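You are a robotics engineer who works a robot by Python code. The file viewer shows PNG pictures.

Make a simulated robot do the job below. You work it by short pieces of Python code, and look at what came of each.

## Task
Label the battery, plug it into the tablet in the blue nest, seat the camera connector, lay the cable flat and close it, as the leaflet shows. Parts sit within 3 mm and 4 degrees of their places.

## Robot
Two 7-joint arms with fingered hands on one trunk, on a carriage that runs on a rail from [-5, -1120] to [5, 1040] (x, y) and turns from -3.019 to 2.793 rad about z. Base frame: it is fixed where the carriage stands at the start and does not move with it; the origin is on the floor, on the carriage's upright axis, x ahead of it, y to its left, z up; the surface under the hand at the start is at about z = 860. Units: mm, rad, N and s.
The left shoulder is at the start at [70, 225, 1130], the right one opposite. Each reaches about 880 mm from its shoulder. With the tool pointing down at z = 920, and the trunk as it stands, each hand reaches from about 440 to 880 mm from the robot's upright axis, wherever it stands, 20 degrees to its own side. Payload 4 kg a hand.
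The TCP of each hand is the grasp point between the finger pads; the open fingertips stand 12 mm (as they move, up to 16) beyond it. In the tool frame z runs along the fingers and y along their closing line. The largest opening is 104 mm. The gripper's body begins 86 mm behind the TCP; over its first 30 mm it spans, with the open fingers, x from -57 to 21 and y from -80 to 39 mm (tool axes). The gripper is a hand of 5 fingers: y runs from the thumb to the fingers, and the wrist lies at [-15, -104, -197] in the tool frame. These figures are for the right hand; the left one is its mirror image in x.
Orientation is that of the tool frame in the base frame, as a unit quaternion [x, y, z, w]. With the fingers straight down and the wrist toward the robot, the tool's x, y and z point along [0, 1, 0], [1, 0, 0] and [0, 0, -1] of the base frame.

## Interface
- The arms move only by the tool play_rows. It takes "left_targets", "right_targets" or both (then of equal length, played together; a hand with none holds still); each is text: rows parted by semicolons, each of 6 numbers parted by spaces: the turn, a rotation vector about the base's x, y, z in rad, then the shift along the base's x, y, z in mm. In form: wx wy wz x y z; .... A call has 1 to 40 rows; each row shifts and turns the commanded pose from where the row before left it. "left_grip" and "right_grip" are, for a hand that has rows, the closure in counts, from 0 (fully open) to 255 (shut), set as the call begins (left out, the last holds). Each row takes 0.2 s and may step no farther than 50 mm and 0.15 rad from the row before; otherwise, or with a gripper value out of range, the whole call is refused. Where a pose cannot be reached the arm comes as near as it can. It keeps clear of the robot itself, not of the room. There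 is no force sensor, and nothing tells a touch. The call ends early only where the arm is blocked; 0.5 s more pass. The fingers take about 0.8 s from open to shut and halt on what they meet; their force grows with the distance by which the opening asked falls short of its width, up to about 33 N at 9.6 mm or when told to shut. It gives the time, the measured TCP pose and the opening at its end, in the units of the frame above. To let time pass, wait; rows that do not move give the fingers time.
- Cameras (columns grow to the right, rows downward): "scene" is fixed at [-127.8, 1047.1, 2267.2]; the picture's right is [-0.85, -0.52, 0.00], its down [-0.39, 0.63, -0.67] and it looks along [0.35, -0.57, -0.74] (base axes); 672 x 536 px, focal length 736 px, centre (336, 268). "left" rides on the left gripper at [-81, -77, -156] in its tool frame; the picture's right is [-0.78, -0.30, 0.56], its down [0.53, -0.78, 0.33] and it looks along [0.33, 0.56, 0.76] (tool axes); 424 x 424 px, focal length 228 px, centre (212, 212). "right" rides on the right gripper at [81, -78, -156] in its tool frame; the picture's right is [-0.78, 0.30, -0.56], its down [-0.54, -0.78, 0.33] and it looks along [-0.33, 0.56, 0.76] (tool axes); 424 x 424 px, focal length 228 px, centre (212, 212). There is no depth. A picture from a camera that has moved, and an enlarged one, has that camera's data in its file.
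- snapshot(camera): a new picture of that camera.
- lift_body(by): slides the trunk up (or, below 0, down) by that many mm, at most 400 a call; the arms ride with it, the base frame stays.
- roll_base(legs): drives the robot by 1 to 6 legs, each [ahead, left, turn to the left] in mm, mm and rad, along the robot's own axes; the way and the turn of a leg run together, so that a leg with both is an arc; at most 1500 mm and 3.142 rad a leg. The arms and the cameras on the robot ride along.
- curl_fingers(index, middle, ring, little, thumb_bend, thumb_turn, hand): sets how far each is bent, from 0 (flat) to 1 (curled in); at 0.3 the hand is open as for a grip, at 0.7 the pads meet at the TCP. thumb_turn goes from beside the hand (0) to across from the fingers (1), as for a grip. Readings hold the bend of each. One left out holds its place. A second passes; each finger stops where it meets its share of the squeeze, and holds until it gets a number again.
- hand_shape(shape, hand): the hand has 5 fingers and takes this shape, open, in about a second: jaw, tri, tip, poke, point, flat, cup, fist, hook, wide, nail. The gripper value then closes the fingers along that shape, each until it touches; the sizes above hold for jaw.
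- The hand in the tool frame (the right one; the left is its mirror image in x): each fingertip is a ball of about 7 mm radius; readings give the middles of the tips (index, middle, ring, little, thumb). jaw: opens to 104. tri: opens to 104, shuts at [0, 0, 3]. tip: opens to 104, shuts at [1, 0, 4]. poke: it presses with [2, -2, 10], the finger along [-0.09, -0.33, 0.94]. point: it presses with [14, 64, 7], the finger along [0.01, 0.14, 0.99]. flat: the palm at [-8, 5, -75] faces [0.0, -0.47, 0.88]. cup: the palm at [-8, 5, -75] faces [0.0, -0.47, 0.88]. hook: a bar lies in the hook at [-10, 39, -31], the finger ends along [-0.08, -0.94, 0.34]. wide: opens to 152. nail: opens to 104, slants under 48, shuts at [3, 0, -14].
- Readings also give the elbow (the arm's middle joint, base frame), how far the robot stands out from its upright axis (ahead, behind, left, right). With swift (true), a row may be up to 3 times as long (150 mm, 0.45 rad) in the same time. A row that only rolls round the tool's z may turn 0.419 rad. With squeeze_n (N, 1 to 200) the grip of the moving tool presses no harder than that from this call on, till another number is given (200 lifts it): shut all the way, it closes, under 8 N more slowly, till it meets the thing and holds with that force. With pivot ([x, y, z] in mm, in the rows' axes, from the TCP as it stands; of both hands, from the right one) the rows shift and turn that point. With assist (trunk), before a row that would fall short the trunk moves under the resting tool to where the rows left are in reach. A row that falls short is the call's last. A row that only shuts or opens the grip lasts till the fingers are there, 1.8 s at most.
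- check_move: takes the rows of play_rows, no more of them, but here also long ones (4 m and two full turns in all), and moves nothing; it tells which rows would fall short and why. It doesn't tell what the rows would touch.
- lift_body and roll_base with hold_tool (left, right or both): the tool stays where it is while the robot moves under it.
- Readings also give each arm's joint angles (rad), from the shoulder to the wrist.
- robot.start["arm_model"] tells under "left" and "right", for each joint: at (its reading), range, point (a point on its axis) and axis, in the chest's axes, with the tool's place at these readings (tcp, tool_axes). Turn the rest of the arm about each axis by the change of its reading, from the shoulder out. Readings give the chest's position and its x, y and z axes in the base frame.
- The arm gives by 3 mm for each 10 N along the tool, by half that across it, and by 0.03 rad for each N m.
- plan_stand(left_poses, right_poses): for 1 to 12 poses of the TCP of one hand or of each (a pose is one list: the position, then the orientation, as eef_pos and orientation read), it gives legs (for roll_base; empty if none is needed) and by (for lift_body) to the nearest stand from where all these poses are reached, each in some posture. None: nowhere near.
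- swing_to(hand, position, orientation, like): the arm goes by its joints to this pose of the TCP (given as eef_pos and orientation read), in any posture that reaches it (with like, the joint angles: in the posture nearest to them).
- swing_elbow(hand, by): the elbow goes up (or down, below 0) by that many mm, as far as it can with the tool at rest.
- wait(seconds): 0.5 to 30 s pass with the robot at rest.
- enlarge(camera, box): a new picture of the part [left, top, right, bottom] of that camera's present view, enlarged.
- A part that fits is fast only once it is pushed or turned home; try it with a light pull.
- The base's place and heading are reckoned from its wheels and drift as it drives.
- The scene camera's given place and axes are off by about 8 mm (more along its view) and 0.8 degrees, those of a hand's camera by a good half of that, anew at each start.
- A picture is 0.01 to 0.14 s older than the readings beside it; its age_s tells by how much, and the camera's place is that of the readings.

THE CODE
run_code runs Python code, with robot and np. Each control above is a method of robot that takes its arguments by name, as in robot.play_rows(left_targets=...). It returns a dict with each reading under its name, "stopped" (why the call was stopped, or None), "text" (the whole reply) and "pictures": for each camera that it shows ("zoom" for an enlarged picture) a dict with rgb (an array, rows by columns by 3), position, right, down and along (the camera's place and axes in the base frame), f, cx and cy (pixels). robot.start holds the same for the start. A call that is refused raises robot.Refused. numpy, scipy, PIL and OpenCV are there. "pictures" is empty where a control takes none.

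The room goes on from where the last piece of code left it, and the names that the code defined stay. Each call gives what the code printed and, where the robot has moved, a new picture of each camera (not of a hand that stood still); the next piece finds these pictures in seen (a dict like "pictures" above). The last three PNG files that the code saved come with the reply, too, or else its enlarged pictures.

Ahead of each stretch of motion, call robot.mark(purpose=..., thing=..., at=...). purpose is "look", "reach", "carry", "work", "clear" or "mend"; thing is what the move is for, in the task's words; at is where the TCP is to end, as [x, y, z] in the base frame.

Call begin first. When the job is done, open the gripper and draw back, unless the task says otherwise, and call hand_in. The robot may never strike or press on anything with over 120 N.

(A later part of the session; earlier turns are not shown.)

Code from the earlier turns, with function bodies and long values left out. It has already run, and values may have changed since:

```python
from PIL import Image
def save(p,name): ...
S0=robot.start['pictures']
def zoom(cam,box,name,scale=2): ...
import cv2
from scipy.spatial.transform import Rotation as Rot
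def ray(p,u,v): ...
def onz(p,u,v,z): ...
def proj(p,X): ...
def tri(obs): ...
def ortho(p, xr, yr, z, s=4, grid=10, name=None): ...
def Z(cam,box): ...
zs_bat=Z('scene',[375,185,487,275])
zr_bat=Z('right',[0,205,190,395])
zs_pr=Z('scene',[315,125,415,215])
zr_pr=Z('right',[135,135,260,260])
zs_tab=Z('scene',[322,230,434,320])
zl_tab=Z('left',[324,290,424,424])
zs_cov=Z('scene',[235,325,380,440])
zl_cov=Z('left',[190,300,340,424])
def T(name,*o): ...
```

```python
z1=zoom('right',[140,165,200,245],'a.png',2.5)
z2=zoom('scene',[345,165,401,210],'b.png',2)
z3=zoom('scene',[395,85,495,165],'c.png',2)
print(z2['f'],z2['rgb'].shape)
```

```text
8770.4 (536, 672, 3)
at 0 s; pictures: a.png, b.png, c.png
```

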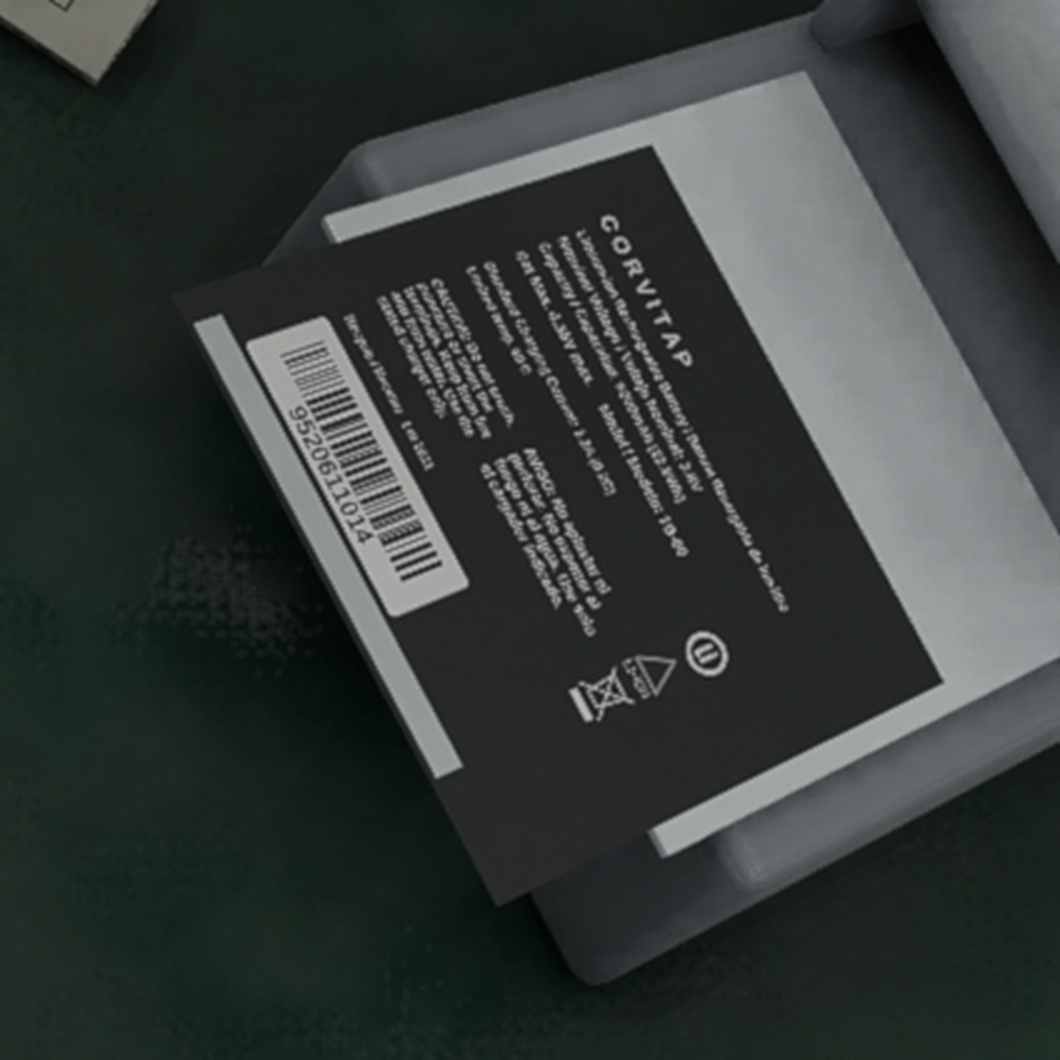

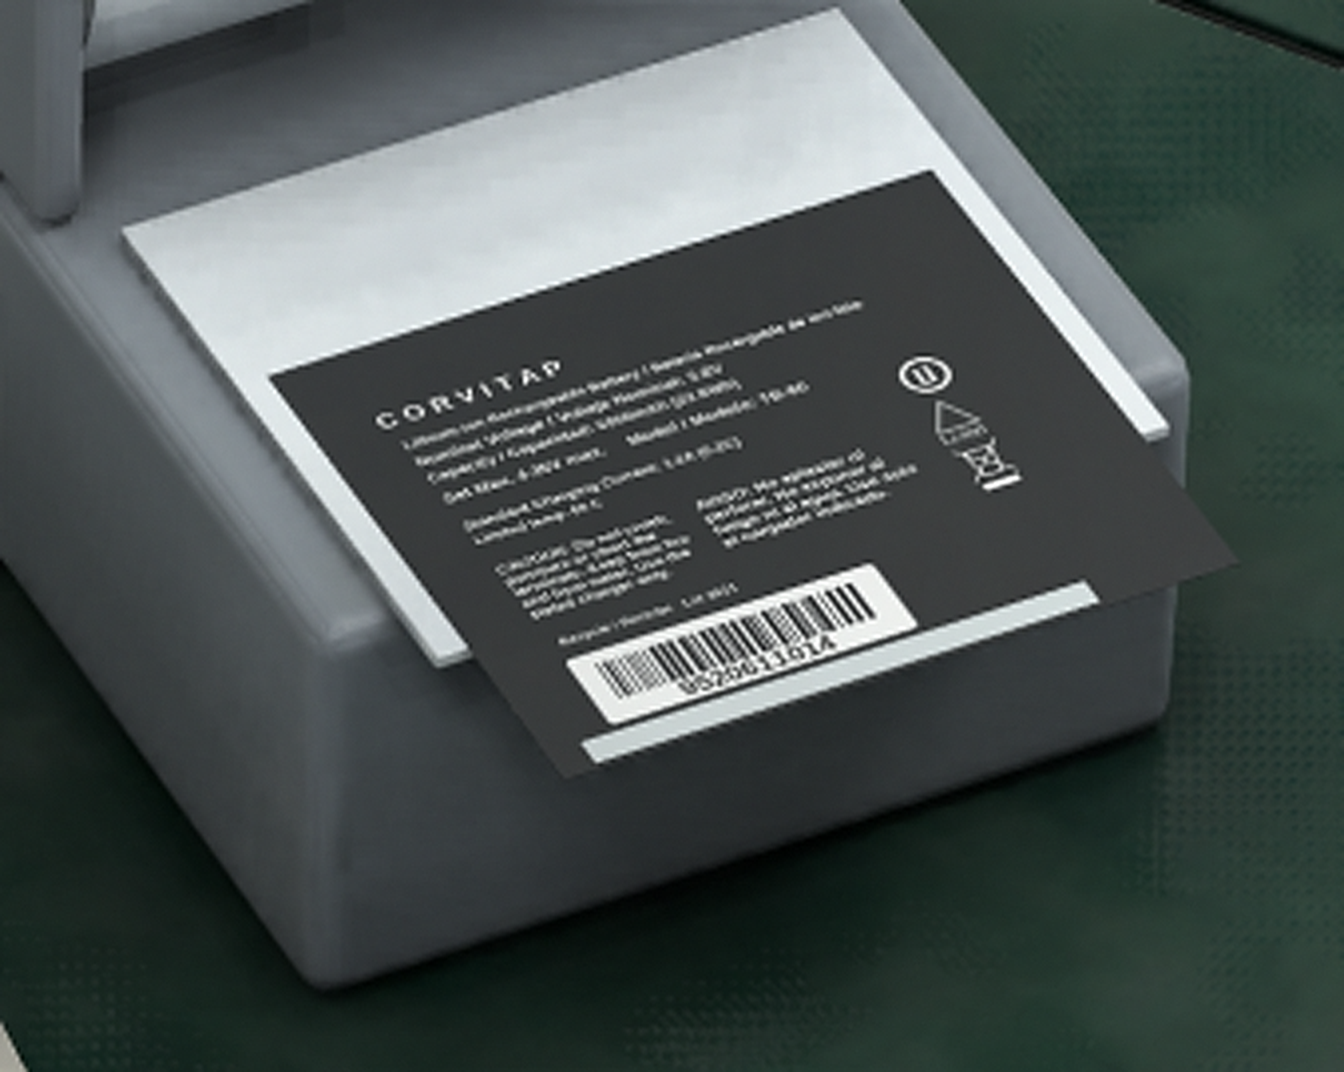

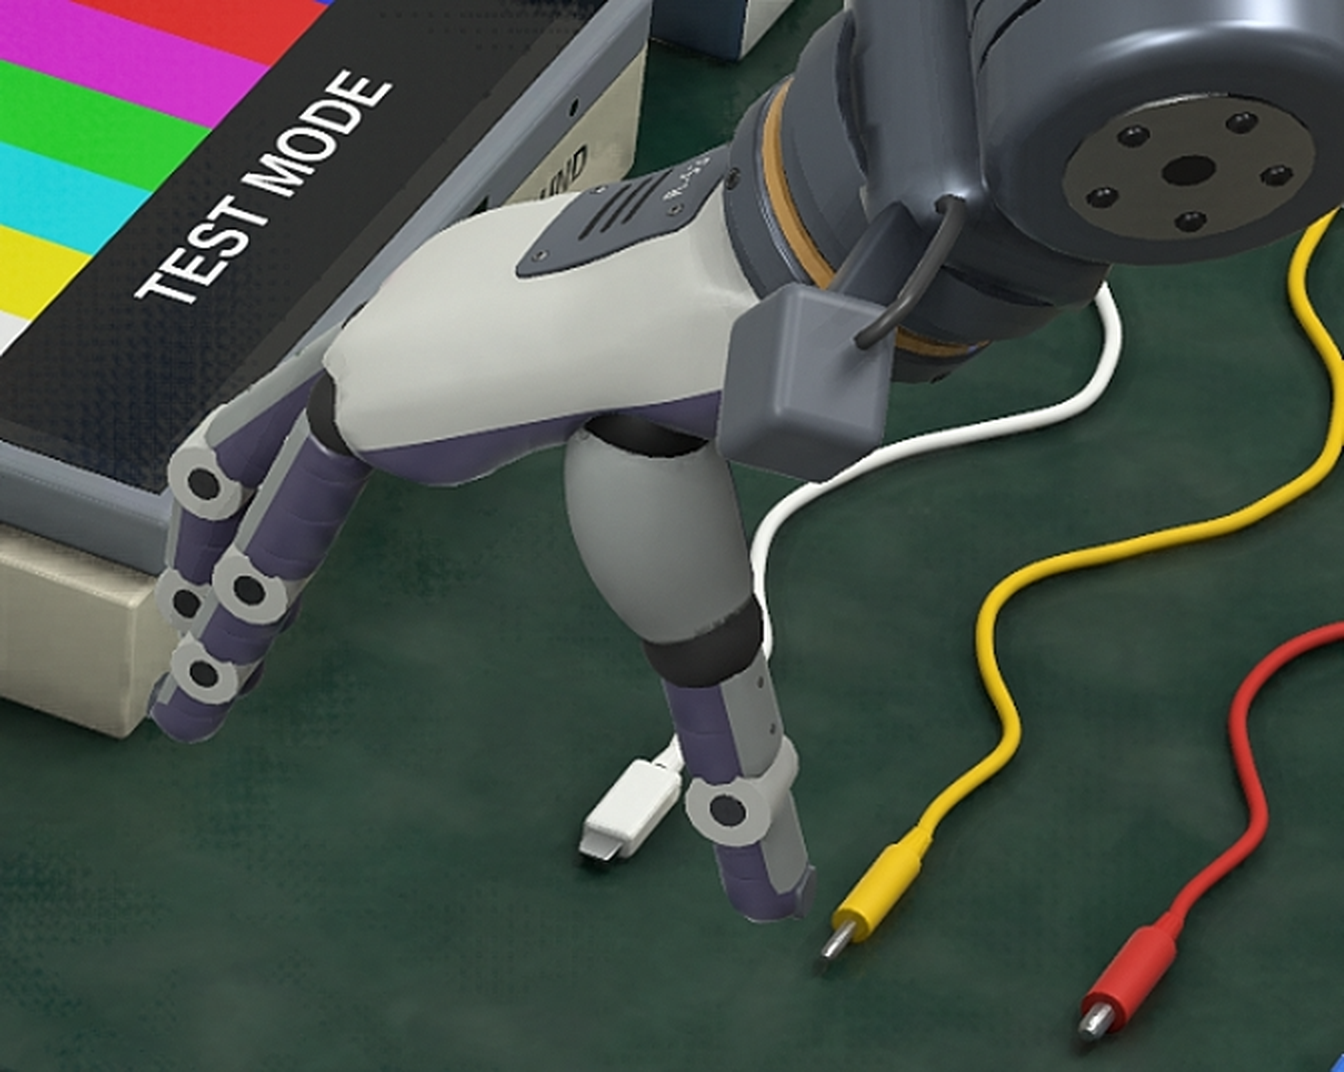

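```python
def pose(r,h): return np.array(r[h+'_eef_pos'],float),Rot.from_quat(r[h+'_orientation']).as_matrix()
def tips(r,h):
    p,R=pose(r,h); return p+np.array(r[h+'_fingertips'])@R.T
st=robot.start
def overlay(p,pts,name,scale=2,rad=7,labels=None):
    im=cv2.resize(p['rgb'],None,fx=scale,fy=scale,interpolation=cv2.INTER_CUBIC)
    for i,X in enumerate(pts):
        uv=proj(p,X)*scale; w=(np.array(X)-p['position'])@p['along']
        cv2.circle(im,(int(round(uv[0])),int(round(uv[1]))),max(2,int(rad*p['f']/w*scale)),(255,0,0),1)
        cv2.circle(im,(int(round(uv[0])),int(round(uv[1]))),1,(255,0,0),-1)
    Image.fromarray(im).save(name)
zs_rh=z3; zs_lab=z2; zr_lab=z1
overlay(zs_rh,tips(st,'right'),'a.png')
zs_lh=Z('scene',[220,130,320,210]); overlay(zs_lh,tips(st,'left'),'b.png')
zr_h=Z('right',[150,170,340,360]); overlay(zr_h,tips(st,'right'),'c.png')
print(proj(zs_rh,tips(st,'right'))*2,proj(zs_lh,tips(st,'left'))*2,proj(zr_h,tips(st,'right'))*2)
print(S0['right']['position'],S0['right']['right'],S0['right']['along'],S0['scene']['right'])
```

```text
[[188.37 595.33]
 [223.08 554.46]
 [262.66 489.16]
 [316.6  369.55]
 [759.42 773.55]] [[390.51 695.23]
 [319.8  752.23]
 [256.85 790.54]
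 [202.9  764.95]
 [954.65 955.52]] [[324.84 131.58]
 [378.4  171.75]
 [446.02 203.  ]
 [555.43 220.48]
 [155.98 712.24]]
[ 370.8 -275.2 1268.5] [ 0.3  -0.78  0.56] [ 0.56 -0.33 -0.76] [-0.85 -0.52  0.  ]
at 0 s; pictures: a.png, b.png, c.png
```

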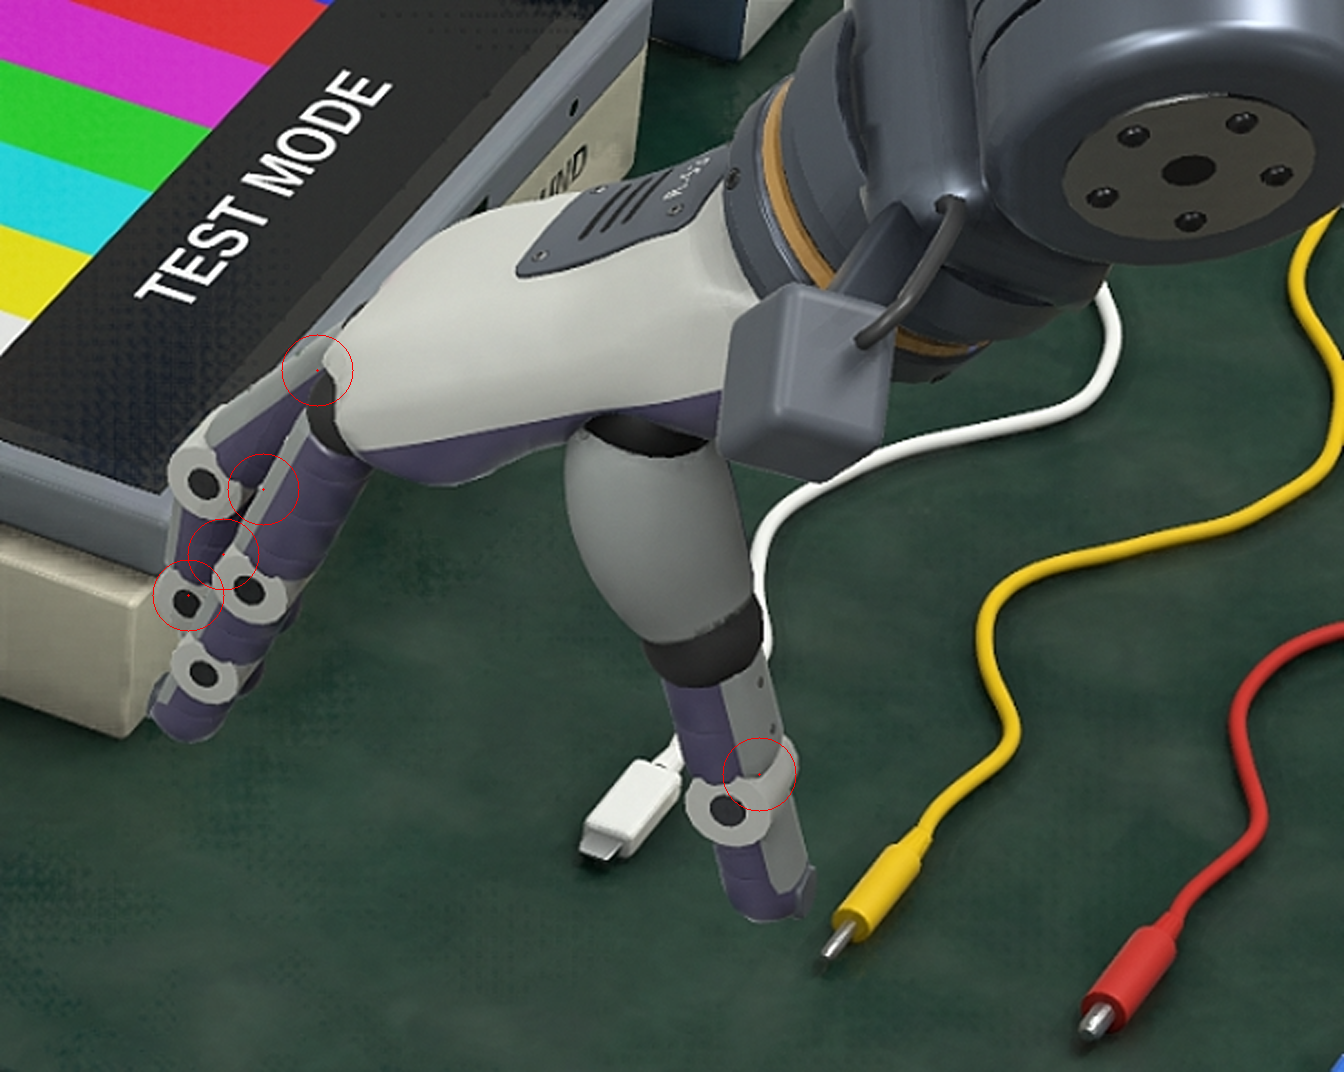

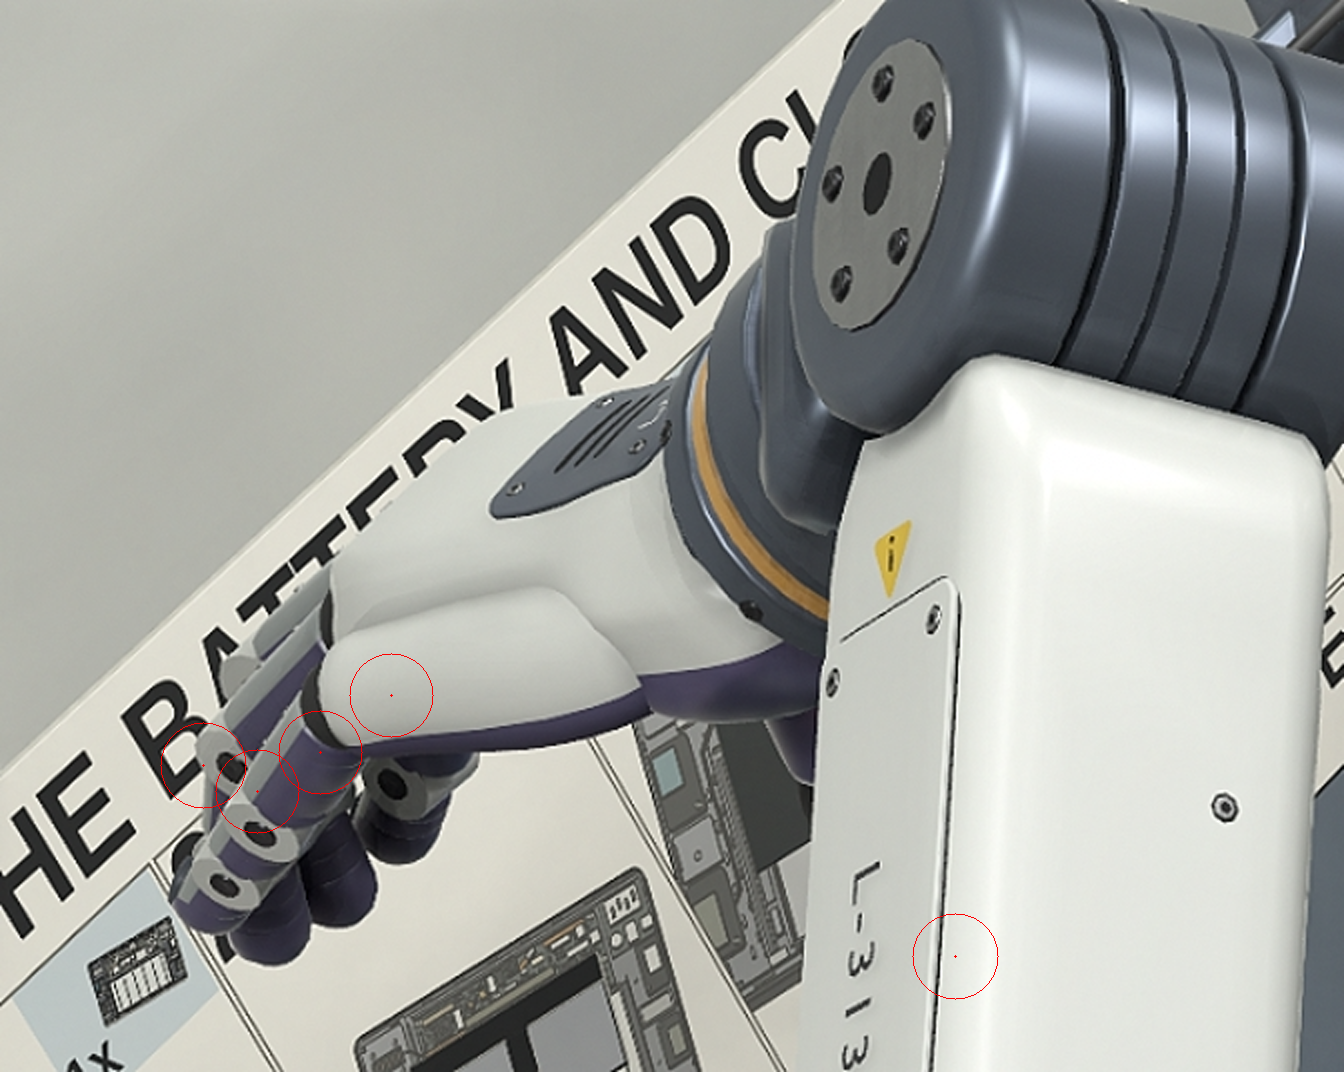

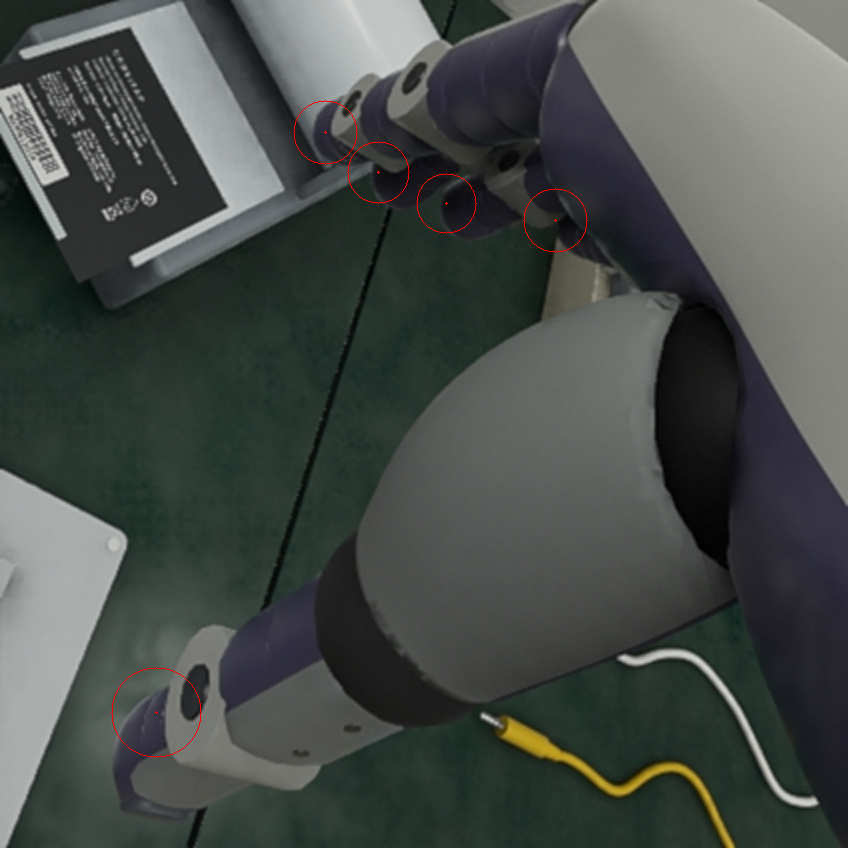

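```python
from scipy.optimize import least_squares
CORR={c:np.zeros(6) for c in ('scene','left','right')}
def axes(p):
    A=np.stack([p['right'],p['down'],p['along']],1).astype(float)
    U,_,Vt=np.linalg.svd(A); return U@Vt
def fix(p,cam=None,c=None):
    cam=cam or p['cam']; c=CORR[cam] if c is None else c
    A=axes(p); A2=A@Rot.from_rotvec(c[:3]).as_matrix()
    q=dict(p); q['position']=np.array(p['position'])+A@c[3:]; q['right'],q['down'],q['along']=A2.T
    return q
def Z(cam,box):
    p=robot.enlarge(camera=cam,box=[int(round(b)) for b in box])['pictures']['zoom']; p['cam']=cam; return p
for p in (zs_bat,zs_pr,zs_tab,zs_cov,zs_rh,zs_lh,zs_lab): p['cam']='scene'
for p in (zr_bat,zr_pr,zr_lab,zr_h): p['cam']='right'
for p in (zl_tab,zl_cov): p['cam']='left'
for c in S0: S0[c]['cam']=c
zr_tab=Z('right',[0,140,80,270]); Image.fromarray(zr_tab['rgb']).resize((1060,1060),Image.LANCZOS).save('a.png')
zl_h=Z('left',[100,170,290,360]); overlay(zl_h,tips(st,'left'),'b.png')
zs_lf=Z('scene',[195,115,355,320]); Image.fromarray(zs_lf['rgb']).resize((1344,1072),Image.LANCZOS).save('c.png')
print(proj(zl_h,tips(st,'left'))*2)
```

```text
[[450.24 129.97]
 [389.62 167.23]
 [324.06 199.61]
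 [214.3  220.99]
 [620.32 713.11]]
at 0 s; pictures: a.png, b.png, c.png
```

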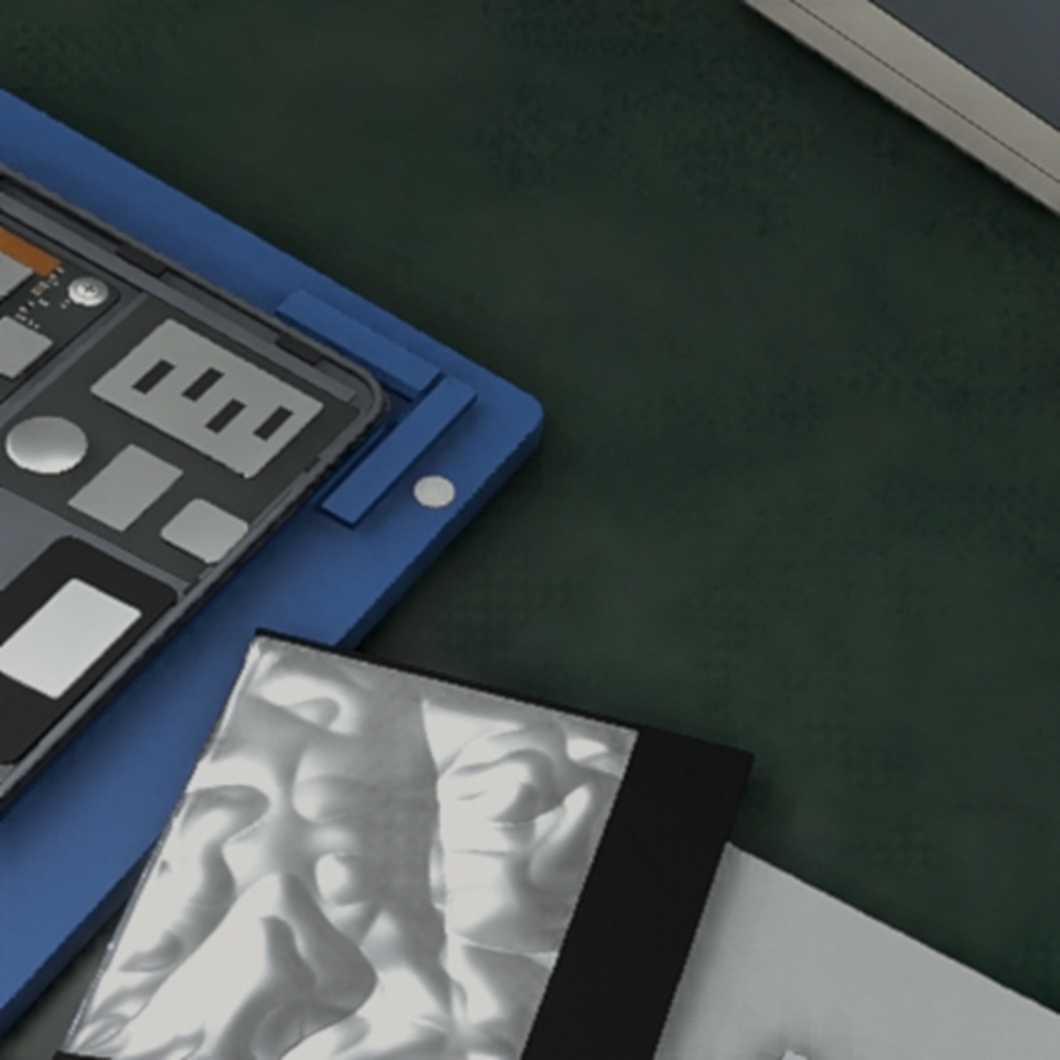

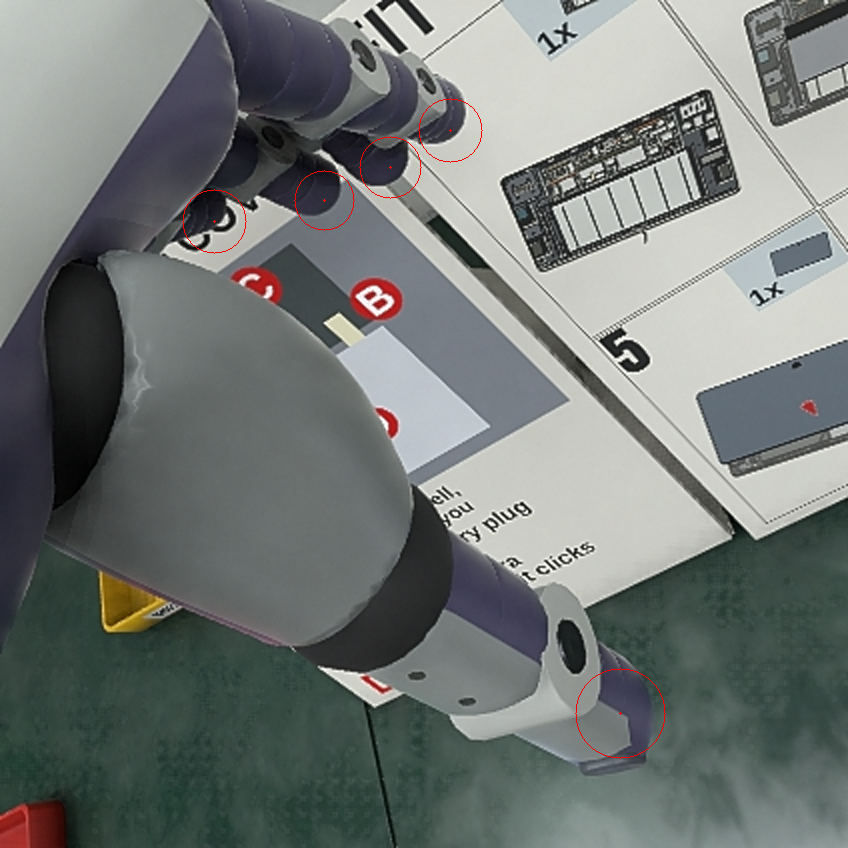

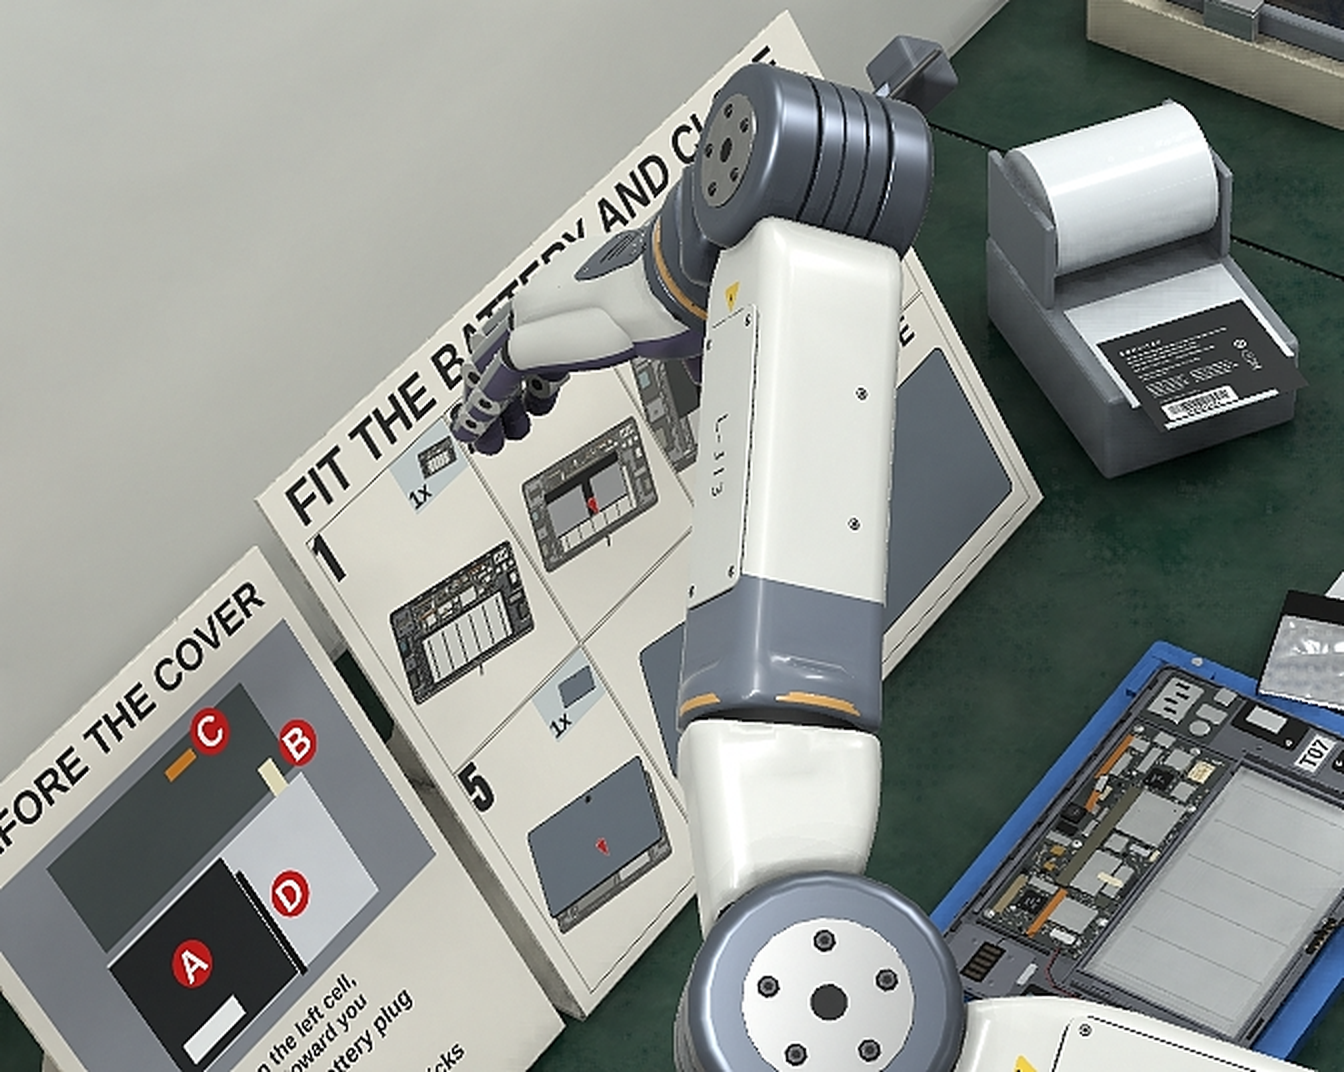

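```python
OBS=[];KNOWN={};LEVEL=[];P={}
def ob(p,s,sig=0.7,**kw):
    for n,(u,v) in kw.items(): OBS.append((n,p,u/s,v/s,sig))
ob(zs_bat,2,batA=(218,510),batB=(893,640),c1in=(515,628),c2in=(593,643),plug=(838,566),sdot=(638,130),twz=(1172,425),c1far=(204,569),c2far=(873,695),c1near=(467,804))
ob(zr_bat,2,batA=(412,123),batB=(246,626),c1in=(274,321),c2in=(250,381),plug=(317,570),sdot=(783,387),twz=(507,825),c1far=(349,110),c2far=(165,618),c1near=(32,287))
ob(zs_lab,2,1.2,lab1=(269,376),lab2=(932,169),lab3=(1239,562),lab4=(567,779),lin1=(122,229),lin2=(838,7),li=(925,375))
ob(zr_lab,2.5,lab1=(653,146),lab2=(944,683),lab3=(498,906),lab4=(172,296),lin1=(805,71),li=(707,654))
ob(zr_pr,2,lin2=(534,528))
ob(zs_tab,2,scrFL=(168,709),scrFR=(508,290),ndotFR=(641,137),disc=(646,289),ndotNR=(1184,364))
ob(zr_tab,2.5,scrFR=(89,290),ndotFR=(434,491),disc=(47,444))
ob(zl_tab,2,scrFL=(665,323),dimple1=(585,373),dimple2=(648,475),dimple3=(564,498))
ob(zs_tab,2,dimple1=(134,775),dimple2=(215,812),dimple3=(171,869))
ob(zs_cov,2,covcam=(550,301)); ob(zl_cov,2,covcam=(427,727))
ob(zs_lf,2,0.7,cardBR=(434,853),cardW=(379,889),cardW2=(302,771),lfBL=(583,1016),arrow5=(602,848),cam5=(588,799),lfBR=(1043,496))
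ob(zl_h,2,0.7,cardBR=(569,400),cardW=(490,426),cardW2=(383,326),lfBL=(757,539),arrow5=(809,408),cam5=(796,365))
ob(zr_pr,2,1,lfBR=(14,246))
tr=tips(st,'right'); tl=tips(st,'left')
for n,X in dict(ri=tr[0],rt=tr[4],li0=tl[0],lm0=tl[1],lr0=tl[2],ll0=tl[3],rm=tr[1],rr=tr[2],lt=tl[4]).items(): KNOWN[n]=(X,1.5)
ob(zs_rh,2,3,ri=(190,707),rt=(765,884))
ob(zs_lh,2,3,li0=(396,824),lm0=(336,886),lr0=(270,925),ll0=(212,896))
ob(zr_h,2,3,ri=(345,135),rm=(402,178),rr=(470,211),rt=(160,750))
ob(zl_h,2,3,li0=(437,112),lm0=(380,152),lr0=(313,188),lt=(610,722))
LEVEL+= [(['lab1','lab2','lab3','lab4','li'],0.3),(['lin1','lin2','lab1'],0.5),(['scrFL','scrFR'],0.3),(['dimple1','dimple2','dimple3'],0.3),(['lfBL','lfBR'],0.7),(['ndotFR','ndotNR'],0.2)]
DIST=[]
def BA(verbose=True):
    names=sorted({o[0] for o in OBS}); idx={n:i for i,n in enumerate(names)}
    X0=[]
    for n in names:
        oo=[(fix(o[1]),o[2],o[3]) for o in OBS if o[0]==n]
        if n in P: X0.append(P[n])
        elif n in KNOWN: X0.append(KNOWN[n][0])
        elif len({tuple(np.round(o[0]['position'],0)) for o in oo})>1: X0.append(tri(oo)[0])
        else: X0.append(onz(*oo[0],870))
    cams=['scene','left','right']
    pics={};
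    for o in OBS: pics.setdefault(id(o[1]),(o[1],[]))[1].append(o)
    groups=[(p,axes(p),np.array([idx[o[0]] for o in oo]),np.array([[o[2],o[3]] for o in oo]),np.array([o[4] for o in oo])) for p,oo in pics.values()]
    # each hand pose gets a small freedom of its own (reading noise)
    keys=sorted({(p['cam'],tuple(np.round(p['position'],0))) for p,*_ in groups if p['cam']!='scene'})
    kidx={k:i for i,k in enumerate(keys)}; nk=len(keys)
    def res(x,split=False):
        C=x[:18].reshape(3,6); D=x[18:18+6*nk].reshape(nk,6); X=x[18+6*nk:].reshape(-1,3); out=[];det=[]
        for p,A,ii,uv,sg in groups:
            c=C[cams.index(p['cam'])]
            if p['cam']!='scene': c=c+D[kidx[(p['cam'],tuple(np.round(p['position'],0)))]]
            Y=(X[ii]-(p['position']+A@c[3:]))@(A@Rot.from_rotvec(c[:3]).as_matrix())
            e=(np.stack([p['cx']+p['f']*Y[:,0]/Y[:,2],p['cy']+p['f']*Y[:,1]/Y[:,2]],1)-uv)
            out.append((e/sg[:,None]).ravel()); det+= [(names[i],p['cam'],ee,ee/s_) for i,ee,s_ in zip(ii,e,sg)]
        if split: return det
        out.append(C[0]/np.array([.012]*3+[8,8,14])); out.append((C[1:]/np.array([.008]*3+[4.5,4.5,6])).ravel())
        out.append((D/np.array([.001]*3+[.3]*3)).ravel())
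        for n,(K,s) in KNOWN.items():
            if n in idx: out.append((X[idx[n]]-K)/s)
        for g,s in LEVEL:
            z=X[[idx[n] for n in g],2]; out.append((z-z.mean())/s)
        out.append((X[:,2]-870)/300)
        return np.concatenate(out)
    x0=np.concatenate([np.concatenate([CORR[c] for c in cams]),np.zeros(6*nk),np.ravel(X0)])
    s=least_squares(res,x0,loss='soft_l1',f_scale=2,x_scale='jac')
    cov=np.linalg.inv(s.jac.T@s.jac); sd=np.sqrt(np.diag(cov))
    for i,c in enumerate(cams):
        CORR[c]=s.x[6*i:6*i+6].copy(); print(c,np.degrees(CORR[c][:3]),CORR[c][3:],'sd',np.degrees(sd[6*i:6*i+3]),sd[6*i+3:6*i+6])
    for n in names:
        j=18+6*nk+3*idx[n]; P[n]=s.x[j:j+3].copy()
        if verbose is True or (verbose and n in verbose): print(n,P[n],sd[j:j+3])
    print('cost',s.cost,len(s.fun),[(n,c,np.round(e,1).tolist()) for n,c,e,w in res(s.x,True) if np.abs(w).max()>2])
    return {k:s.x[18+6*i:24+6*i] for k,i in kidx.items()}
_=BA()
```

```text
scene [ 0.66 -0.11  0.49] [-0.05 -1.12 -0.12] sd [0.17 0.18 0.16] [5.47 5.25 5.49]
left [-0.28  0.16 -0.32] [1.66 1.48 3.29] sd [0.3  0.29 0.23] [1.56 1.51 1.67]
right [-0.04 -0.61  0.08] [-1.23 -1.54  7.98] sd [0.22 0.28 0.17] [1.39 1.26 1.8 ]
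arrow5 [671.89  98.21 912.5 ] [1.57 1.36 2.03]
batA [ 492.94 -262.66  870.27] [1.41 1.62 2.01]
batB [ 343.48 -305.54  867.68] [1.43 1.69 2.11]
c1far [ 486.49 -243.68  870.7 ] [1.39 1.59 1.99]
c1in [ 417.83 -263.71  869.58] [1.38 1.6  2.02]
c1near [ 400.63 -205.84  873.04] [1.37 1.56 1.98]
c2far [ 339.39 -285.71  869.4 ] [1.43 1.66 2.09]
c2in [ 400.33 -268.06  869.95] [1.39 1.61 2.03]
cam5 [683.19  90.62 933.48] [1.52 1.29 1.93]
cardBR [705.6  175.42 963.19] [1.5  1.39 1.76]
cardW [709.56 210.52 970.55] [1.51 1.46 1.76]
cardW2 [ 743.16  210.22 1029.6 ] [1.41 1.38 1.58]
covcam [483.69 239.52 877.12] [1.71 1.6  2.15]
dimple1 [505.09  32.42 877.71] [1.39 1.34 1.97]
dimple2 [485.08  32.63 877.83] [1.39 1.35 1.97]
dimple3 [485.17  50.53 877.76] [1.4  1.34 1.97]
disc [ 481.07 -144.83  878.2 ] [1.35 1.51 1.94]
lab1 [ 649.29 -331.59  918.89] [1.58 1.66 1.89]
lab2 [ 600.21 -404.29  918.95] [1.58 1.83 1.9 ]
lab3 [ 535.55 -360.54  918.83] [1.37 1.64 1.87]
lab4 [ 584.43 -287.72  918.9 ] [1.37 1.51 1.85]
lfBL [645.27 156.72 864.47] [1.72 1.57 2.15]
lfBR [ 641.52 -263.81  864.68] [1.73 1.78 2.19]
li [ 582.98 -371.03  918.91] [1.48 1.7  1.88]
li0 [ 687.27   85.15 1177.02] [1.08 0.99 1.11]
lin1 [ 677.8  -345.97  918.86] [1.68 1.74 1.96]
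lin2 [ 624.37 -425.53  918.64] [1.7  1.98 2.02]
ll0 [ 685.89  134.76 1199.6 ] [1.17 1.2  1.25]
lm0 [ 688.1   102.07 1176.19] [1.05 1.   1.1 ]
lr0 [ 688.42  118.96 1180.15] [1.04 1.01 1.1 ]
lt [ 568.14   90.71 1178.29] [1.25 1.15 1.41]
ndotFR [ 507.68 -190.97  871.95] [1.37 1.54 1.95]
ndotNR [ 371.71 -190.32  871.95] [1.34 1.73 1.97]
plug [ 361.92 -313.89  874.75] [1.41 1.68 2.08]
ri [ 506.54 -350.55 1110.31] [1.1  1.14 1.2 ]
rm [ 507.43 -367.44 1108.62] [1.26 1.19 1.31]
rr [ 507.79 -383.98 1112.93] [1.26 1.21 1.29]
rt [ 389.23 -356.01 1110.82] [1.08 1.2  1.28]
scrFL [509.14  12.02 876.03] [1.38 1.36 1.95]
scrFR [ 508.11 -131.06  875.97] [1.36 1.53 1.93]
sdot [ 470.6  -434.25  864.84] [1.63 2.29 2.55]
twz [ 318.22 -402.62  867.31] [1.52 1.92 2.27]
cost 13.95470959137143 274 []
at 0 s; pictures: none, as the robot has not moved
```

```python
def T(name,*o):
    X,e=tri([(fix(p),u/s,v/s) for p,s,u,v in o]); print(name,X,np.array(e)); return X
T('batC',(zs_bat,2,143,745),(zr_tab,2.5,256,630))
T('cell C',(zs_bat,2,152,738),(zr_tab,2.5,257,639))
T('bar1',(zs_bat,2,665,229),(zr_bat,2,684,405))
T('bar2',(zs_bat,2,488,456),(zr_bat,2,457,296))
T('c2near',(zs_bat,2,545,824),(zr_bat,2,3,351))
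a=ortho(fix(zs_bat),(300,540),(-450,-150),871,s=4,grid=20,name='a.png')
a=ortho(fix(zs_tab),(320,550),(-210,90),876,s=4,grid=20,name='b.png')
a=ortho(fix(zs_cov),(280,590),(80,420),877,s=3.4,grid=20,name='c.png')
```

```text
batC [ 470.86 -185.49  872.94] [0.02 0.02]
cell C [ 469.32 -186.91  874.63] [0.11 0.11]
bar1 [ 446.59 -397.07  873.28] [0.6 0.6]
bar2 [ 446.97 -306.97  873.4 ] [0.18 0.18]
c2near [ 383.76 -210.69  871.3 ] [0.03 0.03]
at 0 s; pictures: a.png, b.png, c.png
```

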